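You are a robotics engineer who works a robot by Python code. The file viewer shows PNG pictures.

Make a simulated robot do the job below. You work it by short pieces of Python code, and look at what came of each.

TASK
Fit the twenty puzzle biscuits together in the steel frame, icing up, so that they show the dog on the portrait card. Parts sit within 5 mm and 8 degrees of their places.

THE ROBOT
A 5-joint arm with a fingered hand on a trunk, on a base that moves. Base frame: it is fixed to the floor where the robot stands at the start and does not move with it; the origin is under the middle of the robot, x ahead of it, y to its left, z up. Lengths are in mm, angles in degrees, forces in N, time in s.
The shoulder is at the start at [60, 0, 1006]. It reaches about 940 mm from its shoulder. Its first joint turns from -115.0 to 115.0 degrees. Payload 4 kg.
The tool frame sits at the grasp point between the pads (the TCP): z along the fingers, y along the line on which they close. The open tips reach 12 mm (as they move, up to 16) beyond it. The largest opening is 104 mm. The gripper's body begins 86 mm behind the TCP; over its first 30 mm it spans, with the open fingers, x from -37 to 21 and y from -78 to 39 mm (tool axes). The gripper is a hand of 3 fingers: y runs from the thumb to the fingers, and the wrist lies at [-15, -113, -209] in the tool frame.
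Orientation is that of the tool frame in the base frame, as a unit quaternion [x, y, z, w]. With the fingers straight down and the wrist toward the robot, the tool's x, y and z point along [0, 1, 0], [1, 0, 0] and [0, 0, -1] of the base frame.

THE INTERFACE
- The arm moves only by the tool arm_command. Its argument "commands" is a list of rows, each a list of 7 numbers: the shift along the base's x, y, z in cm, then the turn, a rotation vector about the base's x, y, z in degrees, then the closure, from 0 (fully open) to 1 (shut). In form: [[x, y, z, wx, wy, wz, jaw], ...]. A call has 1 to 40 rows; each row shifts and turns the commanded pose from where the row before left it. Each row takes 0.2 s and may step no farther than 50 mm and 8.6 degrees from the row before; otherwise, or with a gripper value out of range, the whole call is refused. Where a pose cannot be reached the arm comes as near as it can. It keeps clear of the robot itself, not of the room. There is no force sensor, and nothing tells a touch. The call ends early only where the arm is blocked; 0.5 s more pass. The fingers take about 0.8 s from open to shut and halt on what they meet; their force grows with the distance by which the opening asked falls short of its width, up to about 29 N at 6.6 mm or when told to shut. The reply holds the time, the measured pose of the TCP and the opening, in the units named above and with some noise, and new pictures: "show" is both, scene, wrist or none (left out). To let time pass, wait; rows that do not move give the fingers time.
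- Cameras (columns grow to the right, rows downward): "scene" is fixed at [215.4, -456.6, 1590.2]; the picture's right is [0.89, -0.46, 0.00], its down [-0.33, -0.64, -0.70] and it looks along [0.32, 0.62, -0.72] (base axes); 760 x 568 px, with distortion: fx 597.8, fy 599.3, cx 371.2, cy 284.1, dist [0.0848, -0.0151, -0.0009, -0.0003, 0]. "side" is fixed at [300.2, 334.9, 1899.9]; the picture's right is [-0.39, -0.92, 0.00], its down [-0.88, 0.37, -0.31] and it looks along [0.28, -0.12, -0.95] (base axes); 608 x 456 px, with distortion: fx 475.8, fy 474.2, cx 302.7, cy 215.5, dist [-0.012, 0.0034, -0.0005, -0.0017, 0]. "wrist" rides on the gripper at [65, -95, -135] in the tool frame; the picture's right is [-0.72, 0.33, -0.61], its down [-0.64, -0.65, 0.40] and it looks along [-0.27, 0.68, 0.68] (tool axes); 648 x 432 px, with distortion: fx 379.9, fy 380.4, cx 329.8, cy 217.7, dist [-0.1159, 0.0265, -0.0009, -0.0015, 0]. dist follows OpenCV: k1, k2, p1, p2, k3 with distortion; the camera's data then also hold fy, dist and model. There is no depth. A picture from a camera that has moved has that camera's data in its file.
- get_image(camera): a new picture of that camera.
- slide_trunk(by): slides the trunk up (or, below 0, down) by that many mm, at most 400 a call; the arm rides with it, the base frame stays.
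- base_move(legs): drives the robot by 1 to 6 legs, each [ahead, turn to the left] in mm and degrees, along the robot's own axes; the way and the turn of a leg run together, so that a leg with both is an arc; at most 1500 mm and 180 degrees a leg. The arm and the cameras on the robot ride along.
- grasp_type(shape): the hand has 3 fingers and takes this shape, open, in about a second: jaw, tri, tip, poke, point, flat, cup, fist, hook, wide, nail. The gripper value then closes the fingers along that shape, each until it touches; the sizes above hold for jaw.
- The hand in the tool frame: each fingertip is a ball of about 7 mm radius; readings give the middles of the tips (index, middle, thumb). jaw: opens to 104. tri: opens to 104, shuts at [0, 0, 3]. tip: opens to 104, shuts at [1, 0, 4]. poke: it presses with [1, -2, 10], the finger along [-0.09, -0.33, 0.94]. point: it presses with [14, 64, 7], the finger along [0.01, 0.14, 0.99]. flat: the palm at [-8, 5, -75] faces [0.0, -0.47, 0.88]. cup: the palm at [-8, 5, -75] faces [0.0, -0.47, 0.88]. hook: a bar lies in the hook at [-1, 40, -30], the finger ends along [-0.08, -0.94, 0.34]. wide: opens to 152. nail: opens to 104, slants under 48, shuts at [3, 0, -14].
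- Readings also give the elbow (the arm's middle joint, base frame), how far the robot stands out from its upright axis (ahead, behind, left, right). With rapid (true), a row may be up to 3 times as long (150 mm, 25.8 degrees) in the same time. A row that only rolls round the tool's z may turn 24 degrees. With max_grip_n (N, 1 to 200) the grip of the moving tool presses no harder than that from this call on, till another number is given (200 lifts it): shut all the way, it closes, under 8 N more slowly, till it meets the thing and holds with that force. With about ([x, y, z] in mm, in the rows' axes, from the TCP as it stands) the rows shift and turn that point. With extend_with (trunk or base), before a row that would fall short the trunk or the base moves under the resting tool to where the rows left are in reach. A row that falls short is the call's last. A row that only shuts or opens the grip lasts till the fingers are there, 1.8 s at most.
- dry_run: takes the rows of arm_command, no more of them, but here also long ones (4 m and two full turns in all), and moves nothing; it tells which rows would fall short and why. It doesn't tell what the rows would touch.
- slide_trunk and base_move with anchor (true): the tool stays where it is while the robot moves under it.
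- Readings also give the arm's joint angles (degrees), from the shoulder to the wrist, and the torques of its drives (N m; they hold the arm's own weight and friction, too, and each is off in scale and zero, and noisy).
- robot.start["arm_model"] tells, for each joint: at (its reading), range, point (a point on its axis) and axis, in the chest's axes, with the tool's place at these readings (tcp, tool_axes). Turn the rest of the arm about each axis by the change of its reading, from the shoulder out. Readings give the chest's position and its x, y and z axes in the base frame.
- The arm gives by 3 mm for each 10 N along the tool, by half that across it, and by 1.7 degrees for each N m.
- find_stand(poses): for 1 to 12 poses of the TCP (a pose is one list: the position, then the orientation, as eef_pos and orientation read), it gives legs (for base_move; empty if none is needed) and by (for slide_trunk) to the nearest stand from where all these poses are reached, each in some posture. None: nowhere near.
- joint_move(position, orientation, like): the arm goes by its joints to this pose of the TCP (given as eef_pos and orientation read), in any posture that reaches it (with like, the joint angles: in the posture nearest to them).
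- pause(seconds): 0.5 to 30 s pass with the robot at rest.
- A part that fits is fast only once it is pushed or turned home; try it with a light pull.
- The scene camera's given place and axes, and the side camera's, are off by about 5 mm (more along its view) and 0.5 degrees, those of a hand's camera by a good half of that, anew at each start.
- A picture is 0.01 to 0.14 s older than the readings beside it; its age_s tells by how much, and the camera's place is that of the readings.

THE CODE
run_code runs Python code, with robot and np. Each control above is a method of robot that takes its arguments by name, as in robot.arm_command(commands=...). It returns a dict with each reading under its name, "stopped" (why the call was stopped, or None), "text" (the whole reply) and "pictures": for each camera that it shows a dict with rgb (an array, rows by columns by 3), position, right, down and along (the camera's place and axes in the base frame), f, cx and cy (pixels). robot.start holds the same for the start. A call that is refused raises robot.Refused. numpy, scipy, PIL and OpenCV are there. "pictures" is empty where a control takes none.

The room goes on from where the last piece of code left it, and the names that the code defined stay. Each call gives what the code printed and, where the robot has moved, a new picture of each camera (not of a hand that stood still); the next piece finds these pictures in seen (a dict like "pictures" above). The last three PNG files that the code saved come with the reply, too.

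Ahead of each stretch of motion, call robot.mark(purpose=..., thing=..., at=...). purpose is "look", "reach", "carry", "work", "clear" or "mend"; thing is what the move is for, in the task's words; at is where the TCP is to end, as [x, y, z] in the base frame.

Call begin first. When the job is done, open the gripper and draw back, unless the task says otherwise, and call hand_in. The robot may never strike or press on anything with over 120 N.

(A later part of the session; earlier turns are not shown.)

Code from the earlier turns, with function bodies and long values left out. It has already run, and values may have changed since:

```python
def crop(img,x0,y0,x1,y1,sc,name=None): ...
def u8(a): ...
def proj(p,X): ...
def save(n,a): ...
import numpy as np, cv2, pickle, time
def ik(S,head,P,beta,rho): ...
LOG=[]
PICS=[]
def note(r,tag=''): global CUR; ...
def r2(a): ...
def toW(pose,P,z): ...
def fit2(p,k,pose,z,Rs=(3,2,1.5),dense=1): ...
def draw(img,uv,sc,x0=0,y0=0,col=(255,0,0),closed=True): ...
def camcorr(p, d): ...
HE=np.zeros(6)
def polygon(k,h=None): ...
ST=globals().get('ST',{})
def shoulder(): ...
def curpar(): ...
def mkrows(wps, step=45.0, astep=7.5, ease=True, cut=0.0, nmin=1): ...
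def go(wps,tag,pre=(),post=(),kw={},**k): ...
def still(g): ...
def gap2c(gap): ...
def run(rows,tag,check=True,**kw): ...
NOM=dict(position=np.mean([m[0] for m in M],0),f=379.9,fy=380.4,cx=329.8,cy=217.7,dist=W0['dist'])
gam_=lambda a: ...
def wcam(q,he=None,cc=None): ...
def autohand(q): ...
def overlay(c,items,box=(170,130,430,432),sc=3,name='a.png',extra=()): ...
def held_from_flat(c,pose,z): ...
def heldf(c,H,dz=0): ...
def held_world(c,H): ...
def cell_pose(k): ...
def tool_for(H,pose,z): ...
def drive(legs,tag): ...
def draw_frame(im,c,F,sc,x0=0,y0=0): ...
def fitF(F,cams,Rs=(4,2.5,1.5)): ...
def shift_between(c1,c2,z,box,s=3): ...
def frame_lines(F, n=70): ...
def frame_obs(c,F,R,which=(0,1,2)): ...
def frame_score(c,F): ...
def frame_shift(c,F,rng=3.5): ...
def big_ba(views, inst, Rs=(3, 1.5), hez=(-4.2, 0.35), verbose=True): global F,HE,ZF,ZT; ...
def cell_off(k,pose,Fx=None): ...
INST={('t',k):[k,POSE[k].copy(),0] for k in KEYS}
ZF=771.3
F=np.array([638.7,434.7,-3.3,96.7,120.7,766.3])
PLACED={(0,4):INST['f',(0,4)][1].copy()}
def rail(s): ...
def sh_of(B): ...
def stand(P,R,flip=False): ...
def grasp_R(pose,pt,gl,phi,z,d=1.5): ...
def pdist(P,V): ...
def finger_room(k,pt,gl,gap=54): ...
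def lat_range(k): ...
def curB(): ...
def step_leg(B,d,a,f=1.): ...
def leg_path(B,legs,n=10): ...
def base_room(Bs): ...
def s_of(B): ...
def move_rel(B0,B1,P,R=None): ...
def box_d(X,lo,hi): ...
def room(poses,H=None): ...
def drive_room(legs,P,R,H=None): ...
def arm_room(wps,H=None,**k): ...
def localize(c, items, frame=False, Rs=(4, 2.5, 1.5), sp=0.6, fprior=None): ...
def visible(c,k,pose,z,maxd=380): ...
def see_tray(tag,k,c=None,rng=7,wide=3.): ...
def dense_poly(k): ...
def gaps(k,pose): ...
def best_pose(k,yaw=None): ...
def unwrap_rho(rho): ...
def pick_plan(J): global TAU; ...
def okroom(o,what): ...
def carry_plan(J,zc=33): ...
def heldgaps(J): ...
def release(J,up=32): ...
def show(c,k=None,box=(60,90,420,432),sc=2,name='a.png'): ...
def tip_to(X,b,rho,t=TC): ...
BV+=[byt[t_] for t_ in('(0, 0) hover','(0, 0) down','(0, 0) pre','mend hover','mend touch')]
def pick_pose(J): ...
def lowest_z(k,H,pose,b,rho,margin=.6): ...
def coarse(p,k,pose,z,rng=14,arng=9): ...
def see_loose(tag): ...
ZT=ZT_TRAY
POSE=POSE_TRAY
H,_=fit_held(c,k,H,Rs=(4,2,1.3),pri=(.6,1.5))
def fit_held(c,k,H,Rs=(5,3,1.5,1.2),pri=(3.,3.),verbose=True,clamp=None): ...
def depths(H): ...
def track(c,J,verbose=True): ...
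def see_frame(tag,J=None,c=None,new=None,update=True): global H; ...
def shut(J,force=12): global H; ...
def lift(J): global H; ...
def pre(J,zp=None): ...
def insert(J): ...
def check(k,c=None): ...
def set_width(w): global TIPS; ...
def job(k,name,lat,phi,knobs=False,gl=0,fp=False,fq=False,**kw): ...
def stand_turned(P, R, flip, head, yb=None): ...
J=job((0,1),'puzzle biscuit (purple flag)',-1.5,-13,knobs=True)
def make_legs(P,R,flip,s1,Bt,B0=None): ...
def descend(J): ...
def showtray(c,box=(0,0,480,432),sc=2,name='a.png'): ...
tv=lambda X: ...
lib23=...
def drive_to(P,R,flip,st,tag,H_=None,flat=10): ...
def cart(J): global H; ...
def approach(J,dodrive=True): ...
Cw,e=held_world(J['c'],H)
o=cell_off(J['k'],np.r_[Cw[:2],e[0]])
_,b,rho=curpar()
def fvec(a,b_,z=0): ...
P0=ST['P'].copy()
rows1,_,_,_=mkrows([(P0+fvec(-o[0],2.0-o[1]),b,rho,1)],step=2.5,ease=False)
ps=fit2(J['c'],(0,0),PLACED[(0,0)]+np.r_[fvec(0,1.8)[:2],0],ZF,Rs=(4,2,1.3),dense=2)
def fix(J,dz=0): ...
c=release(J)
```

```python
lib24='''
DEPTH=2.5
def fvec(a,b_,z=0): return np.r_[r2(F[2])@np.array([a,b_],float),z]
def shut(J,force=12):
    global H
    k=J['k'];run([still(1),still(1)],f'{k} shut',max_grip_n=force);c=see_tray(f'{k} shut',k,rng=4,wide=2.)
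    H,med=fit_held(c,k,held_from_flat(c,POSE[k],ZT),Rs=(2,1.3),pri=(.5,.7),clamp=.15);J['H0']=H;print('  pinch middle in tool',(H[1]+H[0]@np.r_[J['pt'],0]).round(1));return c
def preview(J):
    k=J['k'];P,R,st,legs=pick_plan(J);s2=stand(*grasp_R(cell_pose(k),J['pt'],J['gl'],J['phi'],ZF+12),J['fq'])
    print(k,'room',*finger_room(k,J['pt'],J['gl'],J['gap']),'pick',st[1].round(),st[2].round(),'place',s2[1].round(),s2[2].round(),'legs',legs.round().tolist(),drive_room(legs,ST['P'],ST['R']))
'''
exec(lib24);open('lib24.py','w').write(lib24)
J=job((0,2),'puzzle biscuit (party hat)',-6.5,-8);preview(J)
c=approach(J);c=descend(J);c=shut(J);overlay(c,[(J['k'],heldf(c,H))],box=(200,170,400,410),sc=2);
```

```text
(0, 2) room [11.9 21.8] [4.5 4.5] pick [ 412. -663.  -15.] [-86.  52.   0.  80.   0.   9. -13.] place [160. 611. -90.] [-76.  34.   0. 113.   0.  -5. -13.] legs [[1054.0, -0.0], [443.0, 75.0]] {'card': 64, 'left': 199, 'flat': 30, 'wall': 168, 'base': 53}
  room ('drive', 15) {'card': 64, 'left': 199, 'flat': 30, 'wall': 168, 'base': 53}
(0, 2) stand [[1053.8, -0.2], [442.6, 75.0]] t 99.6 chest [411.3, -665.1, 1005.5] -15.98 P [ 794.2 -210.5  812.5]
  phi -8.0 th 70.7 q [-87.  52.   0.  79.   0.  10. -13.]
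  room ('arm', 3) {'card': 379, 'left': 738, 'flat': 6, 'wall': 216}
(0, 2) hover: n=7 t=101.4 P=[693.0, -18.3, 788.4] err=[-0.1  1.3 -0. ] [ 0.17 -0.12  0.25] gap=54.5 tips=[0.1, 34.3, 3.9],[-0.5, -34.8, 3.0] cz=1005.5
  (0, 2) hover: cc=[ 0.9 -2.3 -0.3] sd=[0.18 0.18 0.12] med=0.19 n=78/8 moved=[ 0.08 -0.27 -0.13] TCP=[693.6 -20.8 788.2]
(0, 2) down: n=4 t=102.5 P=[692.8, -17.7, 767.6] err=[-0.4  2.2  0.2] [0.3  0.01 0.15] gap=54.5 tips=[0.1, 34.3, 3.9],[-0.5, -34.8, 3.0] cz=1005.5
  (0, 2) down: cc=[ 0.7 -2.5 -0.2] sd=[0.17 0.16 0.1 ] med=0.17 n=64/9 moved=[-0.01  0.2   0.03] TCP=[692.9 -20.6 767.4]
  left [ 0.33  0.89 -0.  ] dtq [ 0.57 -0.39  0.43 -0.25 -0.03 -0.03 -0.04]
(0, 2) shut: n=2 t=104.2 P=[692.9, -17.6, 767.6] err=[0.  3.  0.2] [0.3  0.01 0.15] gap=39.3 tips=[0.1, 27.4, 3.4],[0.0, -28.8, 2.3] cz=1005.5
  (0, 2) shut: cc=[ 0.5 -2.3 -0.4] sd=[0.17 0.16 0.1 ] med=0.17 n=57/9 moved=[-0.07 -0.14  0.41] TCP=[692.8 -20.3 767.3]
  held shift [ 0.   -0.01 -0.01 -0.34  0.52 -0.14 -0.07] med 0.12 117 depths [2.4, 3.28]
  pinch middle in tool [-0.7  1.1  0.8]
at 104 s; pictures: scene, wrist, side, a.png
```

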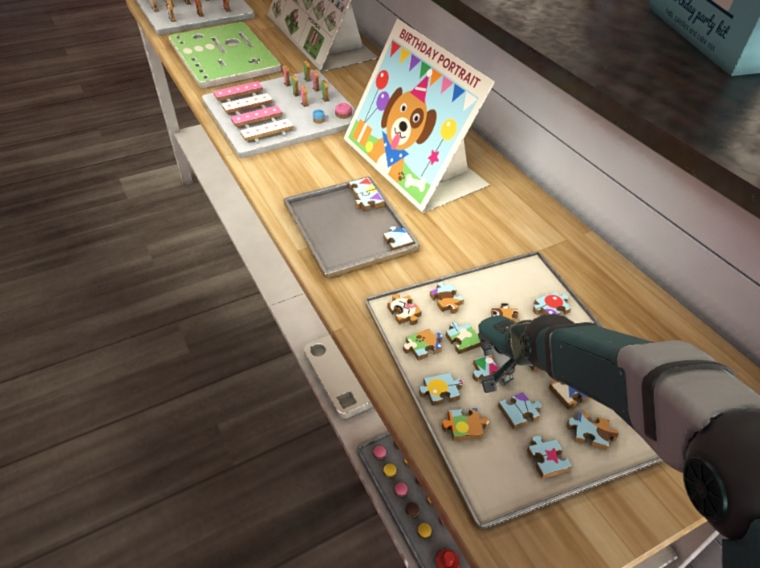

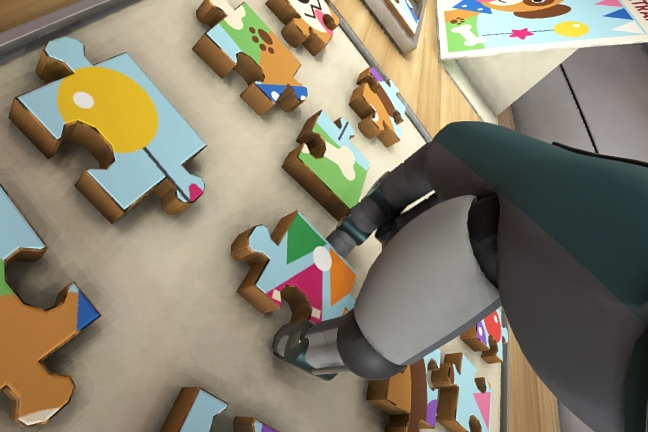

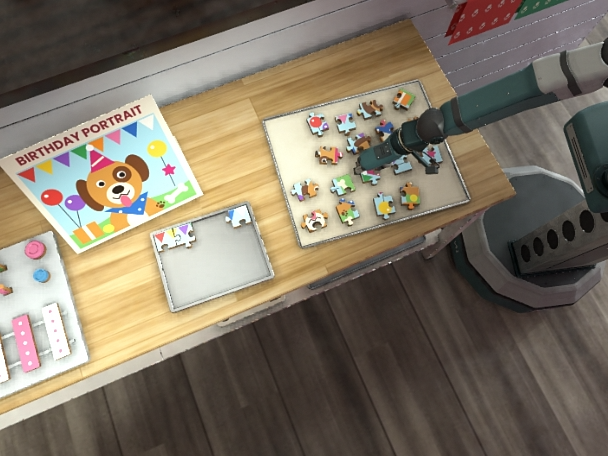

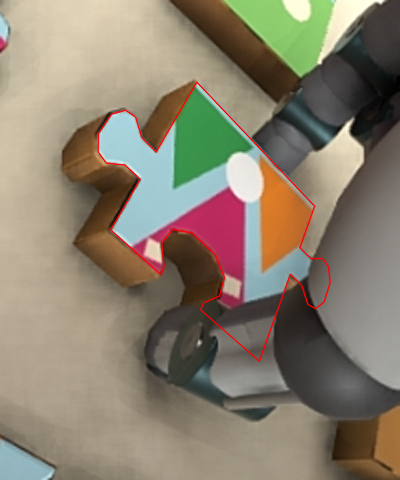

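```python
byt={q['tag']:q for q in PICS}
for t_ in('(0, 1) hover','(0, 1) down','(0, 2) hover','(0, 2) down'):
    v=byt[t_];v['obs']=[('t2',j) if j==(0,1) else('t',j) for j in v['tray']];BV.append(v)
INST['f',(0,0)]=[(0,0),PLACED[(0,0)].copy(),1];INST['f',(0,1)]=[(0,1),PLACED[(0,1)].copy(),1]
v=byt['(0, 1) seated'];v['obs']=[('f',j) for j in[(0,0),(0,1),(0,4)]];v['frame']=True;BV.append(v)
v=byt['(0, 1) fix'];v['obs']=[('f',j) for j in[(0,0),(0,4)]];v['frame']=True;BV.append(v)
v=byt['(0, 0) in'];v['obs']=[];v['frame']=True;BV.append(v)
HE0=HE.copy();big_ba(BV,INST,Rs=(2.5,1.6,1.3),hez=(-1.5,3.));print([(v.get('tag'),v['cc'][:3].round(1).tolist()) for v in BV[2:]]);print([cell_off(j,INST['f',j][1]) for j in PLACED])
print('camera moved in tool',camcorr(NOM,HE)['position']-camcorr(NOM,HE0)['position'])
```

```text
HE [-0.494  3.584 -1.87   0.236 -0.314 -0.098] ZT 767.3683157904845 ZF 771.3950082000093 F [637.368 435.14   -3.309  96.474 120.471 766.524] 
sd [0.238 0.257 0.351 0.032 0.027 0.027 0.405 0.42  0.278 0.219 0.046 0.13  0.122 0.425] 
med [0.07 0.05 0.16 0.16 0.16 0.11 0.12 0.13 0.04 0.06 0.04 0.09 0.11 0.11 0.13 0.05 0.07 0.08 0.13 0.12 0.19 0.18 0.1  0.07 0.05]
[('rail', [-0.7, -0.5, 0.8]), ('tip shape', [-0.7, -0.2, 0.5]), ('b1 way', [-0.3, -0.1, 0.1]), ('b1 hover', [-0.1, -0.5, 0.3]), ('b1 low', [0.0, 0.6, -0.7]), ('b1 back', [-0.3, -0.2, -0.7]), ('b1 over', [0.6, 0.5, 0.7]), ('b1 pre', [0.4, -0.2, -0.2]), ('b1 in', [0.2, 0.2, -0.3]), ('b1 open', [0.0, 0.1, 0.1]), ('b1 up', [-0.1, 0.5, -0.8]), ('(0, 0) hover', [-0.3, -0.5, -0.1]), ('(0, 0) down', [-0.1, -0.5, 0.6]), ('(0, 0) pre', [-0.5, 0.3, -0.2]), ('mend hover', [-0.2, 1.0, -0.2]), ('mend touch', [0.1, 0.2, -0.3]), ('(0, 1) hover', [-0.5, 0.4, 0.0]), ('(0, 1) down', [0.1, 0.0, 0.8]), ('(0, 2) hover', [0.7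, -0.8, -0.3]), ('(0, 2) down', [0.6, -1.1, -0.3]), ('(0, 1) seated', [0.2, 0.3, 0.1]), ('(0, 1) fix', [0.1, 0.2, -0.3]), ('(0, 0) in', [0.6, 0.1, 0.4])]
[array([-1.682,  0.629, -0.355]), array([ 0.597, -0.239, -0.144]), array([-0.116, -0.597, -1.588])]
camera moved in tool [ 0.392 -0.8   -0.885]
at 104 s; pictures: none, as the robot has not moved
```

```python
dc=camcorr(NOM,HE)['position']-camcorr(NOM,HE0)['position']
for j in POSE: POSE[j]=INST['t',j][1].copy()
for j in PLACED: PLACED[j]=INST['f',j][1].copy()
lib25='''
DEPTH=3.3;TIPC=np.array([0,.1,3.4]);NAILS=[np.array([[4,5,9.4],[-4,5,9.4]]),np.array([[4.5,-5,9.4],[-4.5,-5,9.4]])]
def fix(J,dz=0,lash=.5):
    k=J['k'];tp=best_pose(k)+np.r_[fvec(*J.get('lead',(0,0)))[:2],0];Cw,e=held_world(J['c'],H);_,b,rho=curpar()
    go([(ST['P']+np.r_[tp[:2]-Cw[:2],dz],b,rho,1)],f'{k} fix',step=5,ease=False);see_frame(f'{k} fix',J);return heldgaps(J)
'''
exec(lib25);open('lib25.py','w').write(lib25)
H=(H[0],H[1]+dc);J['H0']=H;ST['P']=ST['P']+[0,1.4,0]
lift(J);cart(J);c=pre(J);heldgaps(J);insert(J);show(J['c'],J['k'],sc=2,box=(60,60,440,432));
```

```text
carry f 1 legs [[-450.9, -74.2], [-933.1, 0.2]] to [160.1 604.  -90. ] {'card': 380, 'left': 739, 'flat': 2, 'wall': 261} {'card': 60, 'left': 256, 'flat': 20, 'wall': 203, 'base': 54}
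(0, 2) lift: n=6 t=105.9 P=[734.2, -187.1, 802.9] err=[-0.5 -0.  -1.4] [ 0.04 -0.13  0.2 ] gap=39.3 tips=[0.1, 27.4, 3.4],[0.0, -28.8, 2.3] cz=1005.5
  held shift [-0.    0.05 -0.04 -0.39 -0.24  0.27 -0.06] med 0.09 111 depths [3.32, 3.96]
  room ('drive', 10) {'card': 60, 'left': 258, 'flat': 19, 'wall': 203, 'base': 54}
(0, 2) over0 [[-450.9, -74.2]] t 109.5 chest [161.7, -327.8, 1005.2] -90.72 P [ 707.6 -514.1  803.5]
  room ('drive', 10) {'card': 56, 'left': 254, 'flat': 19, 'wall': 255, 'base': 49}
(0, 2) over [[-929.2, 1.4]] t 114.4 chest [165.4, 606.3, 1004.5] -89.62 P [715.  431.2 803.8]
  held shift [ 0.01  0.33  0.15 -0.09 -0.4  -0.29 -0.05] med 0.07 114 depths [3.55, 4.03]
  aim [-0.22 -0.52 -0.18] zp 17.5 yaw/tilt left [-0.02  0.07 -0.42] q [-76.  32.   0. 115.   0.  -6. -13.]
  room ('arm', -3) {'card': 53, 'left': 252, 'flat': 4, 'wall': 257}
(0, 2) pre: n=3 t=115.4 P=[708.0, 423.3, 788.6] err=[-0.3 -0.6 -0.1] [-0.13 -0.09  0.1 ] gap=39.3 tips=[0.1, 27.4, 3.4],[1.4, -28.9, 3.2] cz=1004.5
  held shift [ 0.01  0.32  0.12 -0.09 -0.37 -0.34 -0.04] med 0.08 112 depths [3.51, 4.02]
  (0, 2) pre: cc=[-0.8  0.1  0.3] sd=[0.14 0.07 0.11] med=0.16 nf=141 np=3  held off=[-1.11 -0.84 -0.14] z=17.0 tilt=[-0.  -0.4]
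  gaps {(0, 1): 1.3, 'far': 2.5}
  insert by [ 0.84  0.21 -7.73] to top 9.3
(0, 2) in: n=3 t=116.5 P=[709.7, 422.7, 781.7] err=[ 1.4 -1.2  1.2] [-0.13 -0.09  0.1 ] gap=39.4 tips=[0.1, 27.4, 3.4],[1.4, -28.9, 3.2] cz=1004.5
  held shift [ 0.01  0.28  0.14 -0.25 -0.41 -0.45 -0.05] med 0.08 113 depths [3.56, 4.03]
  (0, 2) in: cc=[-0.7  0.3 -0.2] sd=[0.14 0.07 0.1 ] med=0.15 nf=139 np=3  held off=[-0.17 -0.9  -0.27] z=9.6 tilt=[-0.1 -0.6]
  dtq [-0.09 -0.21 -0.17  0.33 -0.04 -0.15 -0.05]
  gaps {(0, 1): 1.2, 'far': 1.5}
at 116 s; pictures: scene, wrist, side, a.png
```

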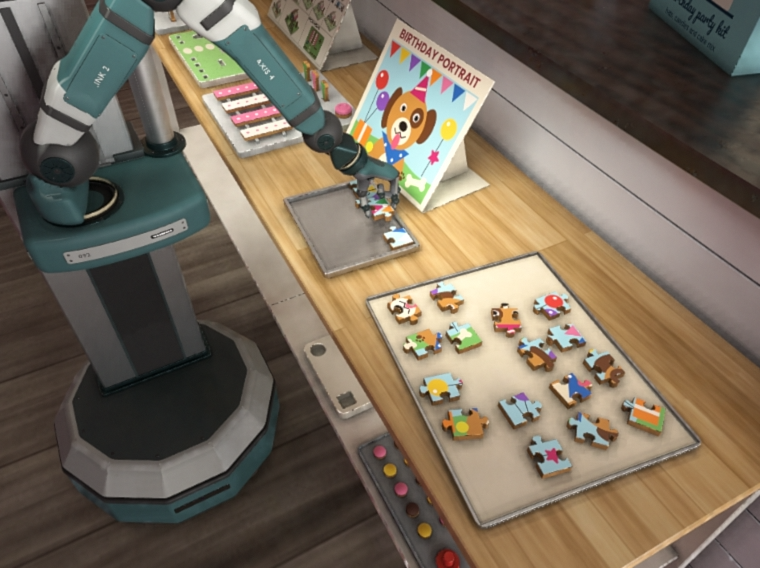

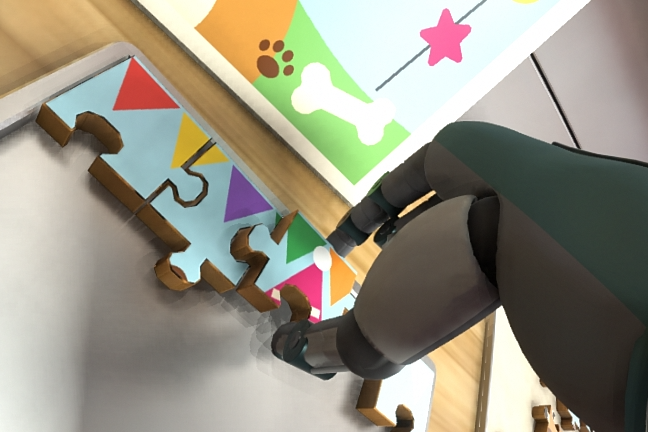

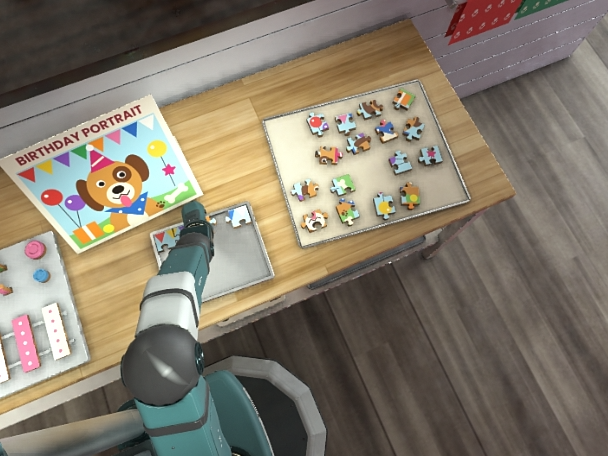

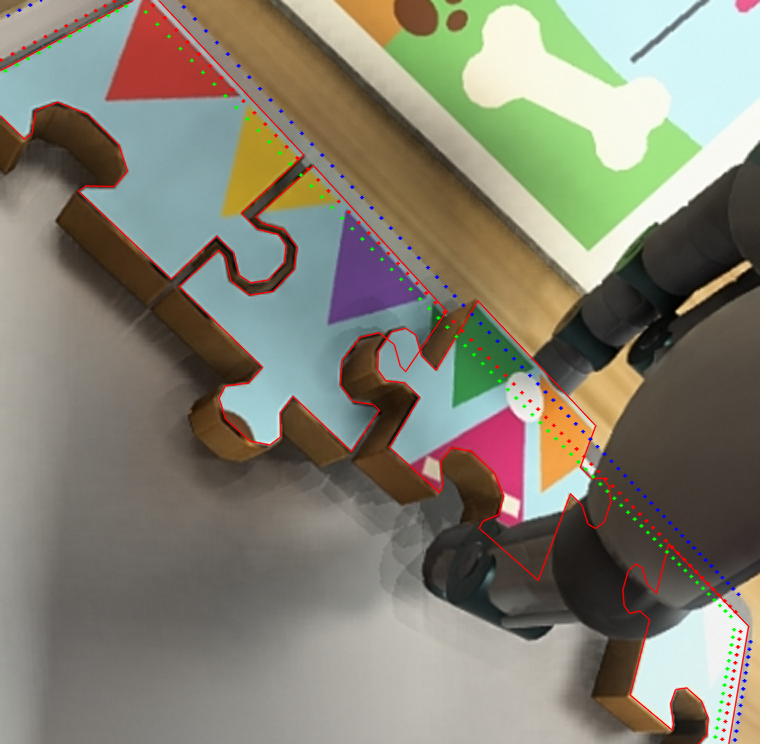

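```python
_,b,rho=curpar();go([(ST['P']+fvec(0,2.1),b,rho,1)],'(0, 2) fix',step=5,ease=False);see_frame('(0, 2) fix',J);heldgaps(J)
c=release(J);
```

```text
(0, 2) fix: n=1 t=117.0 P=[708.1, 425.3, 780.7] err=[-0.4 -0.4 -0.1] [ 0.04 -0.1  -0.08] gap=39.6 tips=[0.1, 27.4, 3.4],[0.1, -28.9, 2.5] cz=1004.5
  held shift [ 0.01 -0.07  0.45 -0.46  0.19  0.41 -0.06] med 0.09 109 depths [3.62, 4.69]
  (0, 2) fix: cc=[-0.6  0.   0.6] sd=[0.13 0.07 0.1 ] med=0.14 nf=137 np=3 moved {(0, 1): [-0.0, 0.3, 0.6]} held off=[-0.32  0.56  0.63] z=9.8 tilt=[ 0.5 -0.7]
  gaps {(0, 1): 0.2, 'far': 1.5}
(0, 2) up: n=4 t=119.1 P=[709.3, 426.2, 812.3] err=[ 1.   0.8 -0.3] [ 0.04 -0.1  -0.05] gap=71.3 tips=[-0.5, 42.4, 3.7],[0.1, -43.0, 2.1] cz=1004.5
  (0, 2) seated: cc=[-0.8  0.5  0.6] sd=[0.13 0.09 0.12] med=0.15 nf=159 np=4 moved {(0, 1): [0.1, 0.5, 0.8]}
  SEATED (0, 2) off [-0.51 -0.35  0.03] dz 0.2 tilt [ 0.3 -0. ] med 0.08 gaps {(0, 1): 1.7, 'far': 2.0}
at 119 s; pictures: scene, wrist, side
```

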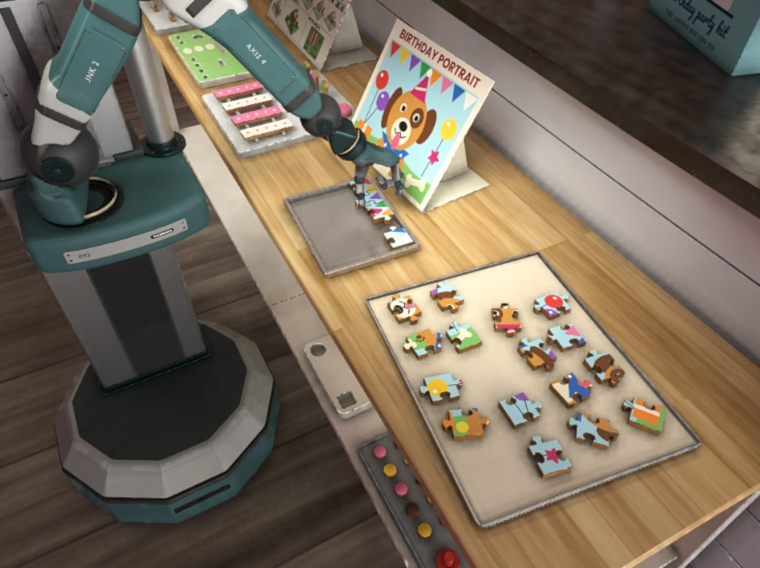

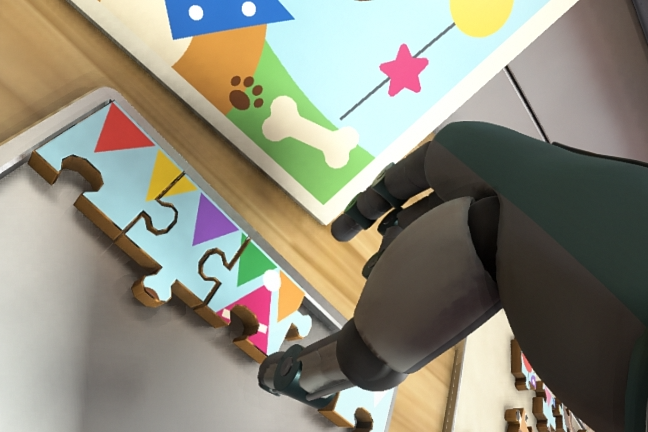

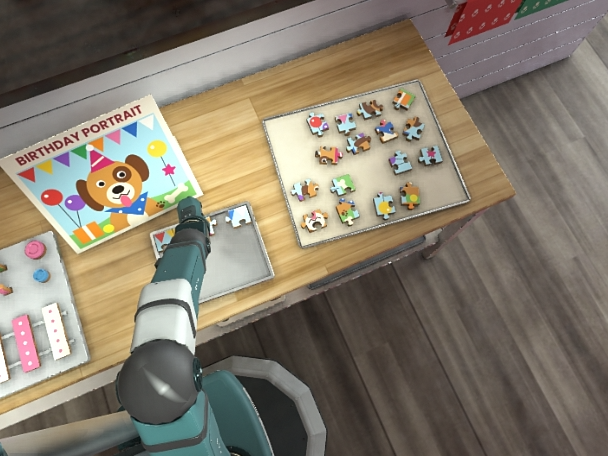

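```python
J=job((2,0),'puzzle biscuit (balloon strings)',-14.5,-12,rgap=56.);preview(J)
c=approach(J);c=descend(J);c=shut(J);lift(J);cart(J);c=pre(J);heldgaps(J);show(J['c'],J['k'],sc=2,box=(0,0,440,432));
```

```text
(2, 0) room [52.8 16.2] [4.5 4.5] pick [ 433. -668.  -11.] [-82.  41.   0. 103.   0.  -3. -19.] place [160. 728. -90.] [-72.  25.   0. 130.   0. -15. -19.] legs [[948.0, -1.0], [456.0, 79.0]] {'card': 65, 'left': 257, 'flat': 30, 'wall': 202, 'base': 47}
  room ('drive', 15) {'card': 65, 'left': 257, 'flat': 30, 'wall': 202, 'base': 47}
(2, 0) stand [[948.1, -0.6], [456.4, 78.8]] t 127.9 chest [431.4, -659.3, 1006.3] -10.85 P [ 715.5 -162.   813. ]
  phi -12.3 th 70.3 q [-81.  40.   0. 105.   0.  -5. -20.]
  room ('arm', 3) {'card': 462, 'left': 823, 'flat': 5, 'wall': 295}
(2, 0) hover: n=3 t=129.0 P=[691.2, -105.4, 787.8] err=[ 1.  -0.4 -0.6] [-0.23  0.09  0.09] gap=49.8 tips=[0.2, 30.5, 3.7],[-0.1, -32.3, 2.6] cz=1006.3
  (2, 0) hover: cc=[ 0.  -1.2 -0.3] sd=[0.18 0.19 0.13] med=0.17 n=84/7 moved=[ 0.12 -0.34 -0.02] TCP=[ 690.9 -106.4  787.9]
(2, 0) down: n=4 t=130.1 P=[690.2, -104.5, 766.6] err=[-0.1  0.8 -0.8] [0.   0.08 0.13] gap=53.7 tips=[0.1, 33.1, 4.2],[0.1, -36.1, 3.1] cz=1006.3
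  (2, 0) down: cc=[-0.2 -0.9  0.3] sd=[0.18 0.19 0.11] med=0.14 n=74/7 moved=[-0.03 -0.01 -0.01] TCP=[ 690.  -105.1  767.8]
  left [ 0.29 -0.28 -0.46] dtq [ 0.7   0.45  0.   -0.41  0.   -0.01 -0.03]
(2, 0) shut: n=2 t=131.6 P=[690.3, -104.4, 766.6] err=[ 0.3  0.7 -1.2] [-0.1   0.08  0.01] gap=43.9 tips=[1.5, 27.4, 3.9],[0.0, -28.8, 2.0] cz=1006.3
  (2, 0) shut: cc=[-0.1 -0.9  0.1] sd=[0.18 0.2  0.12] med=0.15 n=68/7 moved=[-0.54  0.77  0.77] TCP=[ 690.2 -105.1  767.6]
  held shift [-0.02  0.01  0.03 -0.6   0.09  0.01 -0.09] med 0.1 133 depths [3.36, 3.54]
  pinch middle in tool [-0.3  0.8  0.1]
  carry f 1 legs [[-455.3, -78.8], [-1066.2, -0.3]] to [159.9 730.1 -90. ] {'card': 465, 'left': 827, 'flat': 4, 'wall': 278} {'card': 132, 'left': 159, 'flat': 20, 'wall': 248, 'base': 45}
(2, 0) lift: n=5 t=133.1 P=[723.7, -248.1, 804.9] err=[-1.8  1.8  0.5] [-0.03  0.3   0.17] gap=43.4 tips=[1.5, 27.4, 3.9],[0.0, -28.8, 2.0] cz=1006.3
  held shift [-0.01 -0.04 -0.11 -1.11  0.02  0.03 -0.08] med 0.08 133 depths [3.54, 3.72]
  room ('drive', 10) {'card': 133, 'left': 168, 'flat': 20, 'wall': 249, 'base': 45}
(2, 0) over0 [[-455.3, -78.8]] t 137.3 chest [160.7, -337.3, 1007.2] -89.42 P [ 620.7 -541.4  805.2]
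  room ('drive', 10) {'card': 135, 'left': 170, 'flat': 20, 'wall': 347, 'base': 53}
(2, 0) over [[-1055.3, -1.0]] t 142.7 chest [151.5, 714.3, 1005.6] -89.7 P [610.6 506.5 803.9]
  held shift [-0.01 -0.05 -0.13 -1.07 -0.3   0.19 -0.08] med 0.05 133 depths [3.65, 3.52]
  aim [-0.  0.  0.] zp 13 yaw/tilt left [ 0.03 -0.16  0.66] q [-73.  26.   0. 129.   0. -13. -16.]
  room ('arm', -3) {'card': 123, 'left': 155, 'flat': 0, 'wall': 351}
(2, 0) pre: n=4 t=144.1 P=[617.7, 517.7, 784.3] err=[ 0.4 -0.6  0.1] [ 0.1  -0.07  0.04] gap=42.3 tips=[1.4, 26.9, 4.3],[-0.1, -27.9, 3.6] cz=1005.6
  held shift [-0.   -0.06 -0.14 -1.15 -0.33  0.2  -0.09] med 0.06 132 depths [3.67, 3.51]
  (2, 0) pre: cc=[ 0.5  0.1 -0.3] sd=[0.14 0.12 0.19] med=0.10 nf=106 np=2  held off=[ 0.94 -0.03  0.08] z=13.3 tilt=[-0.1  0.6]
  gaps {'left': 1.5}
at 144 s; pictures: scene, wrist, side, a.png
```

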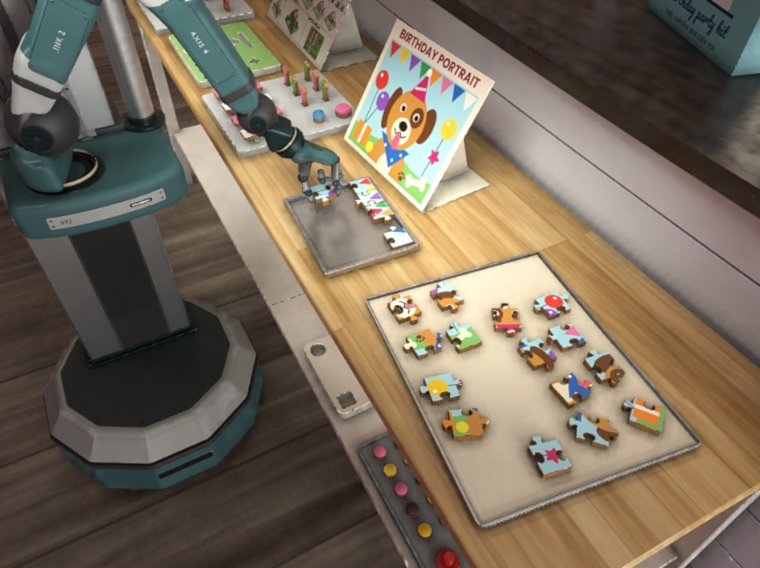

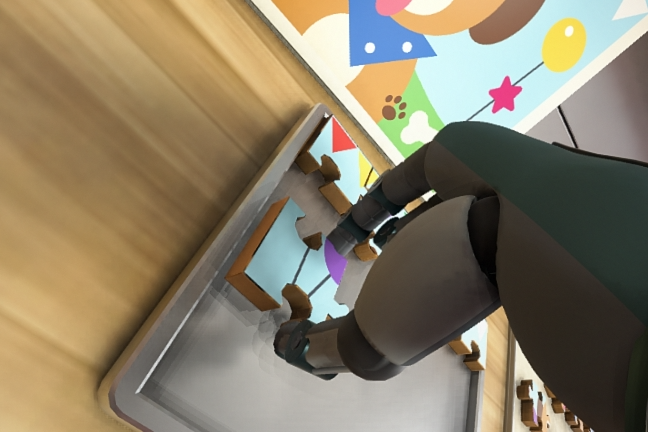

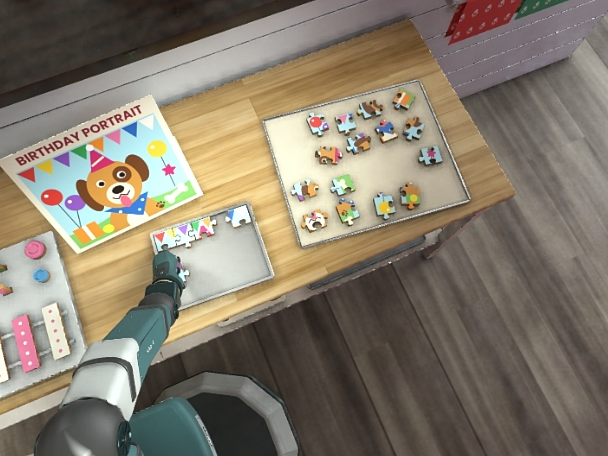

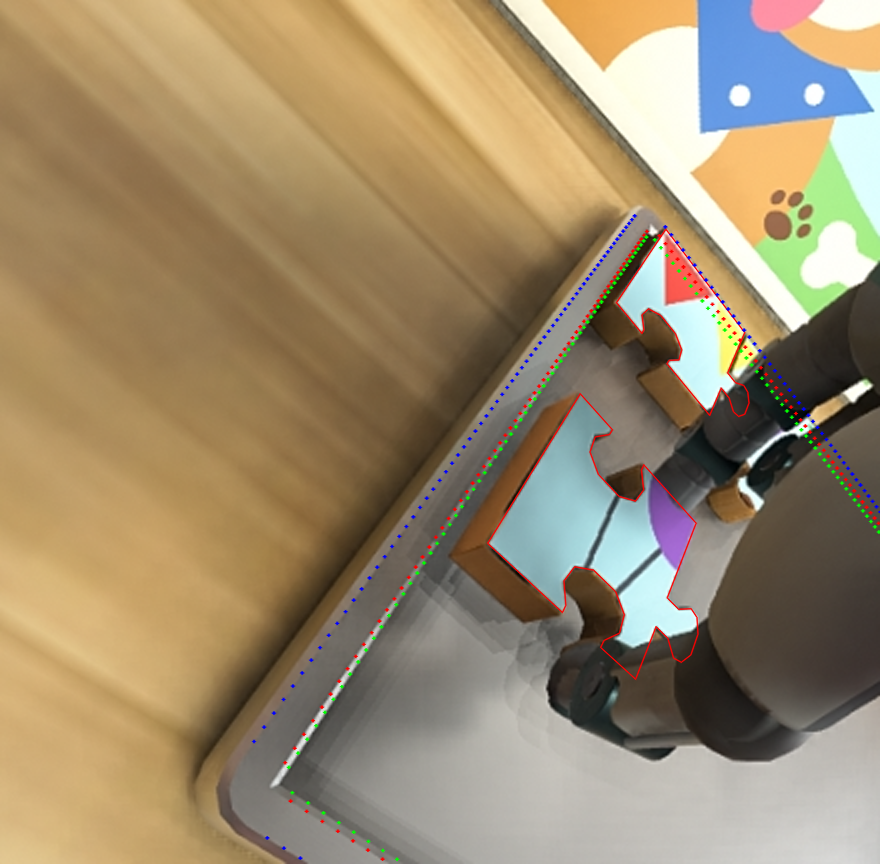

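```python
J['margin']=.7;insert(J)
Cw,e=held_world(J['c'],H);o=cell_off(J['k'],np.r_[Cw[:2],e[0]])
if np.abs(o[:2]).max()<.9: c=release(J)
```

```text
insert by [ -0.94   0.08 -11.66] to top 1.6
(2, 0) in: n=4 t=145.2 P=[617.3, 517.2, 773.1] err=[-0.  -1.1  0.3] [ 0.1  -0.07  0.05] gap=42.4 tips=[1.4, 26.9, 4.3],[-0.1, -27.9, 3.6] cz=1005.6
  held shift [ 0.04 -0.38  1.47  4.42 -0.22 -0.02 -0.12] med 0.07 130 depths [3.76, 3.79]
  (2, 0) in: cc=[ 0.1  0.5 -0.2] sd=[0.11 0.1  0.18] med=0.07 nf=103 np=2  held off=[-0.04 -0.24 -0.15] z=3.7 tilt=[-0.   6.2]
  dtq [-0.69  0.62  0.07 -0.05 -0.01  0.28  0.06]
  gaps {'left': 1.6}
(2, 0) up: n=4 t=147.0 P=[617.0, 518.6, 805.1] err=[-0.2  0.2 -0.1] [ 0.1  -0.07  0.04] gap=56.1 tips=[0.7, 35.1, 4.1],[-0.5, -36.3, 3.1] cz=1005.6
  (2, 0) seated: cc=[ 0.1 -0.1 -0.8] sd=[0.12 0.13 0.17] med=0.09 nf=113 np=4 
  SEATED (2, 0) off [-0.1   0.05 -0.26] dz 0.1 tilt [ 0.1 -0.1] med 0.09 gaps {'left': 1.3}
at 147 s; pictures: scene, wrist, side
```

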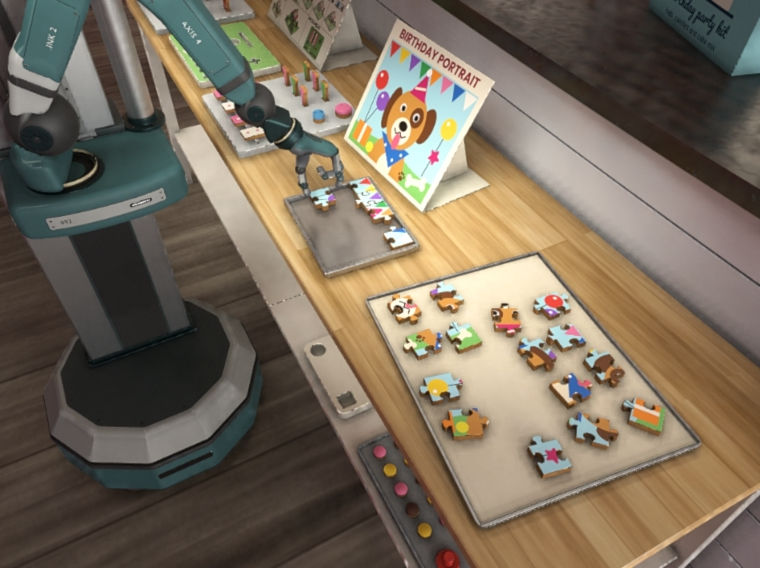

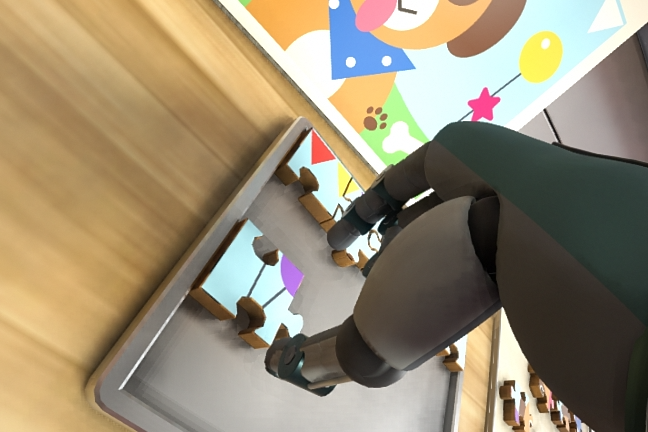

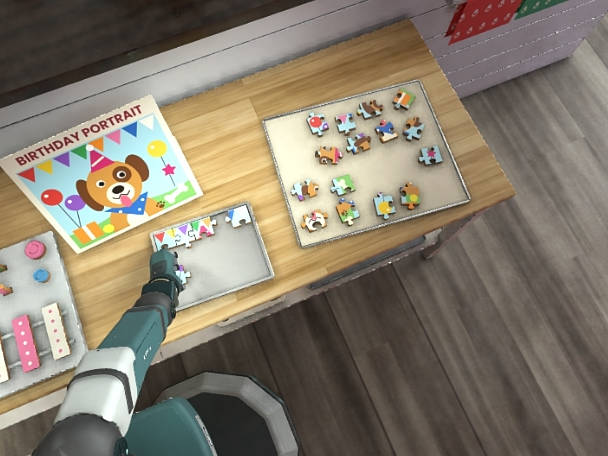

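```python
byt={q['tag']:q for q in PICS};ims=[]
for t_ in('(2, 0) pre','(2, 0) in','(2, 0) seated'):
    c_=wcam(byt[t_]);box=(180,185,320,335);im=gam_(crop(u8(c_['rgb']),*box,4)).copy()
    if t_[-1]!='d':
        Hx,_=track(dict(c_,mask=autohand(c_)),J,False)
        for dz in(0,-13): draw(im,proj(c_,heldf(c_,Hx,dz)(polygon((2,0)))),4,*box[:2])
    else:
        for dz in(0,-13): draw(im,proj(c_,toW(PLACED[(2,0)],polygon((2,0)),ZF+dz)),4,*box[:2])
    draw_frame(im,c_,F,4,*box[:2]);ims.append(im)
save('a.png',np.hstack(ims))
for d in LOG[-4:]: print(d['tag'],d['joint angles'])
```

```text
(2, 0) over [-71.5, 22.2, 0.0, 129.6, 0.0, -10.9, -18.3]
(2, 0) pre [-72.8, 25.6, 0.0, 128.7, 0.0, -13.1, -15.9]
(2, 0) in [-72.8, 27.4, 0.0, 128.7, 0.0, -14.9, -15.9]
(2, 0) up [-72.9, 22.4, 0.0, 128.9, 0.0, -10.1, -15.9]
at 147 s; pictures: a.png
```

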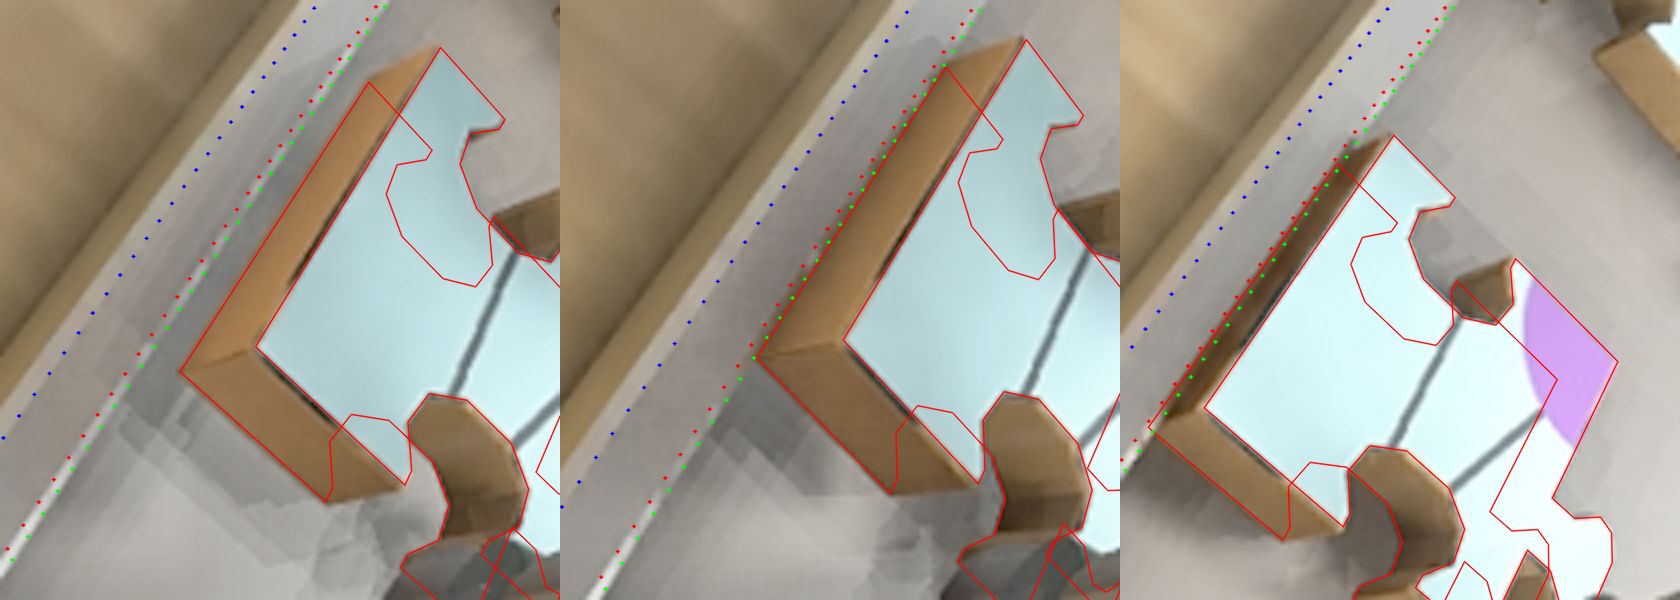

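```python
J=job((2,1),'puzzle biscuit (lower left ear)',-19.7,44,rgap=56.,d=3.1);preview(J)
c=approach(J);showtray(c,box=(100,150,460,432));print(pick_pose(J),finger_room(J['k'],J['pt'],0,J['gap']))
```

```text
(2, 1) room [20.3 12.1] [4.5 1.2] pick [160. 655. -90.] [-41.  77.   0.  42.   0.   5.  57.] place [160. 123. -58.] [-97.  38.   0. 124.   0. -38.  57.] legs [[51.0, 0.0]] {'card': 133, 'left': 162, 'flat': 22, 'wall': 349, 'base': 62}
  room ('drive', 15) {'card': 133, 'left': 162, 'flat': 22, 'wall': 349, 'base': 62}
(2, 1) stand [[50.8, 0.4]] t 148.2 chest [152.9, 661.9, 1005.5] -89.2 P [619.6 470.7 804.3]
  phi 44.1 th -49.0 q [-40.  80.   0.  36.   0.   8.  57.]
  room ('arm', 3) {'card': 128, 'left': 220, 'flat': 6, 'wall': 268}
(2, 1) hover: n=14 t=151.4 P=[750.6, -26.9, 787.9] err=[-0.5 -0.   0.2] [0.25 0.24 0.12] gap=56.0 tips=[0.7, 35.1, 4.1],[-0.5, -36.3, 3.1] cz=1005.5
  (2, 1) hover: cc=[-0.5  0.6 -0.5] sd=[0.19 0.21 0.18] med=0.15 n=84/7 moved=[-0.01  0.09  0.32] TCP=[750.7 -25.4 787.5]
(array([751.074, -26.903, 766.735]), np.float64(55.218316021777305), 56.82010512380043, 43.4346726333998, np.float64(-48.976892956426425)) (array([20.2, 12.2]), array([4.5, 1.2]))
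at 151 s; pictures: scene, wrist, side, a.png
```

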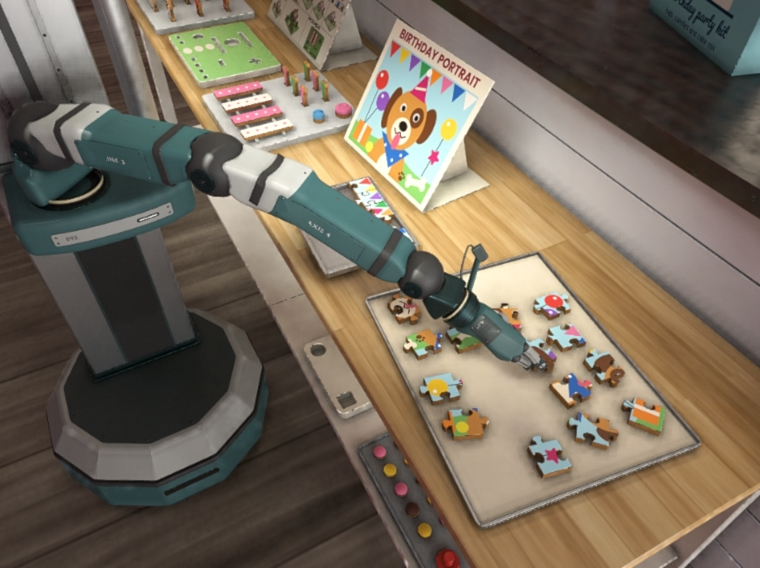

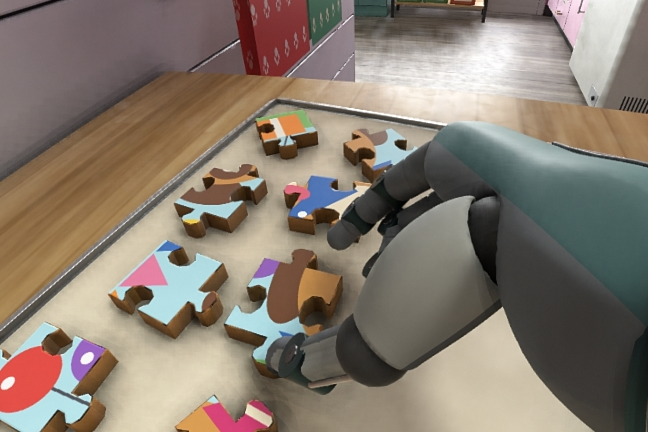

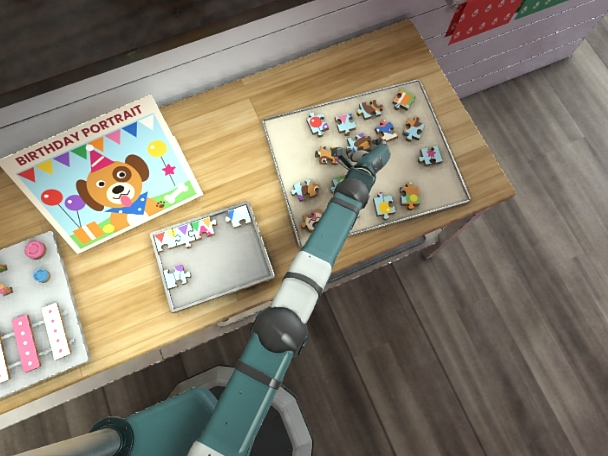

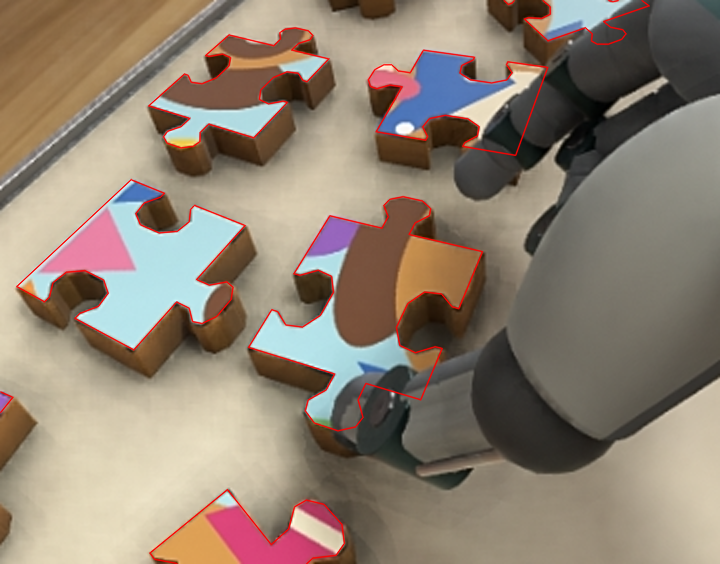

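```python
c=descend(J);c=shut(J);overlay(c,[(J['k'],heldf(c,H))],box=(180,190,400,410),sc=3);
```

```text
(2, 1) down: n=4 t=152.3 P=[750.9, -27.8, 768.1] err=[-0.2 -0.9  1.4] [ 0.05 -0.01 -0.03] gap=56.0 tips=[0.7, 35.1, 4.1],[-0.5, -36.3, 3.1] cz=1005.5
  (2, 1) down: cc=[-0.6  0.5 -0.2] sd=[0.2  0.23 0.17] med=0.12 n=98/6 moved=[-0.05  0.03 -0.03] TCP=[751.  -27.4 767.5]
  left [ 0.06  0.57 -0.74] dtq [-0.57  0.34  0.24  0.12 -0.04  0.02  0.08]
(2, 1) shut: n=2 t=153.6 P=[750.9, -27.8, 768.2] err=[-0.1 -0.4  0.7] [ 0.05 -0.01 -0.03] gap=43.9 tips=[0.0, 26.5, 3.4],[-0.3, -28.6, 2.9] cz=1005.5
  (2, 1) shut: cc=[-0.5  0.6 -0.4] sd=[0.2  0.23 0.18] med=0.13 n=83/6 moved=[ 0.49 -1.52 -1.98] TCP=[751.  -27.3 767.3]
  held shift [-0.01  0.03 -0.02 -0.09  0.21  0.1  -0.05] med 0.12 165 depths [2.38, 2.92]
  pinch middle in tool [2.1 0.5 2. ]
at 154 s; pictures: scene, wrist, side, a.png
```

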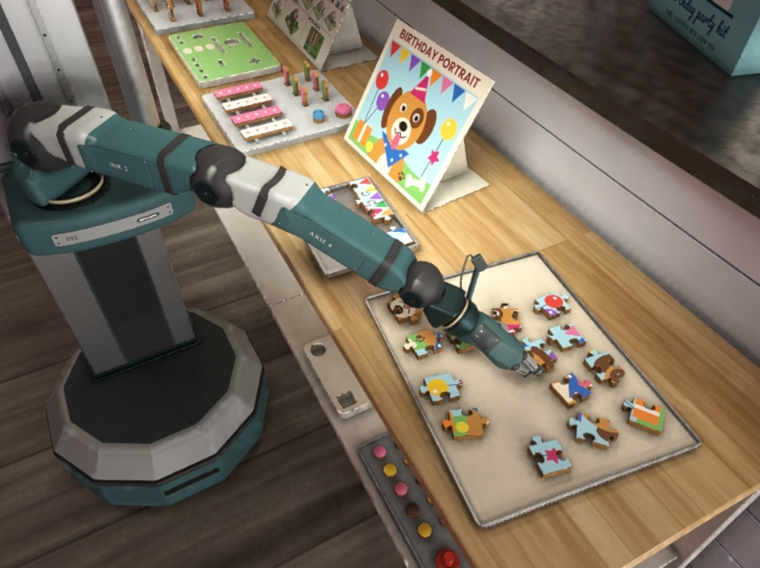

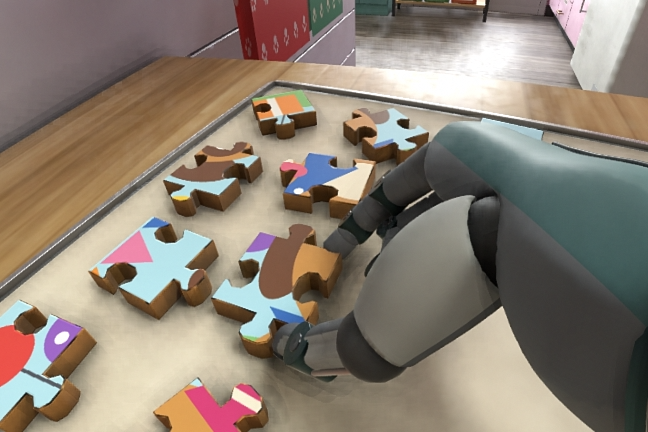

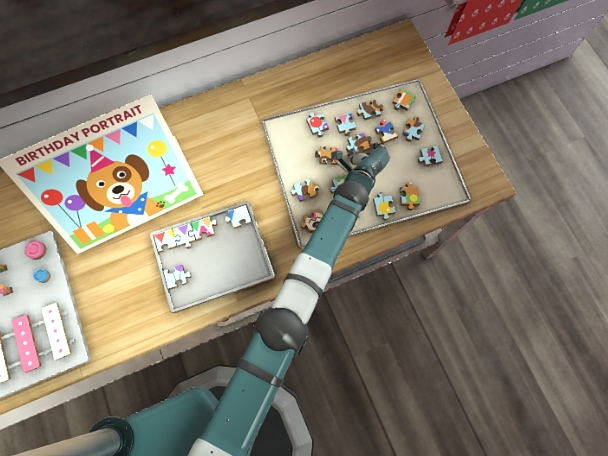

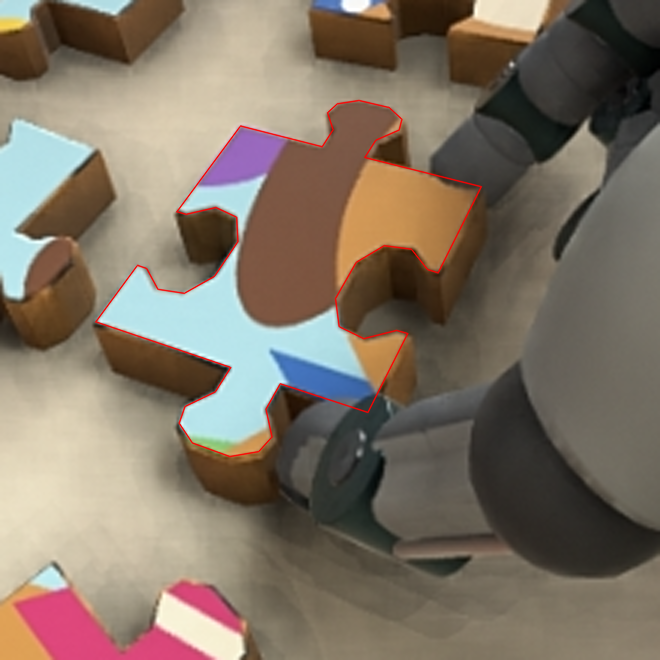

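```python
lift(J)
assert min(depths(H))>1.7
cart(J);c=pre(J);heldgaps(J);show(J['c'],J['k'],sc=2,box=(40,130,440,432));
```

```text
carry f 0.55 legs [[560.5, -0.2], [0.0, 33.0]] to [159.9 101.7 -56.4] {'card': 32, 'left': 260, 'flat': 4, 'wall': 219} {'card': 32, 'left': 260, 'flat': 20, 'wall': 209, 'base': 54}
(2, 1) lift: n=13 t=156.7 P=[722.7, 454.2, 803.8] err=[-0.   0.7 -0.6] [-0.35 -0.08  0.04] gap=42.6 tips=[0.0, 26.5, 3.4],[-0.3, -29.4, 2.2] cz=1005.5
  held shift [-0.03  0.26 -1.53 -1.28 -0.54  0.82 -0.02] med 0.16 161 depths [1.52, 1.58]
Traceback (most recent call last):
  File "code73", line 3, in <module>
    assert min(depths(H))>1.7
           ^^^^^^^^^^^^^^^^^^
AssertionError
at 157 s; pictures: scene, wrist, side
```

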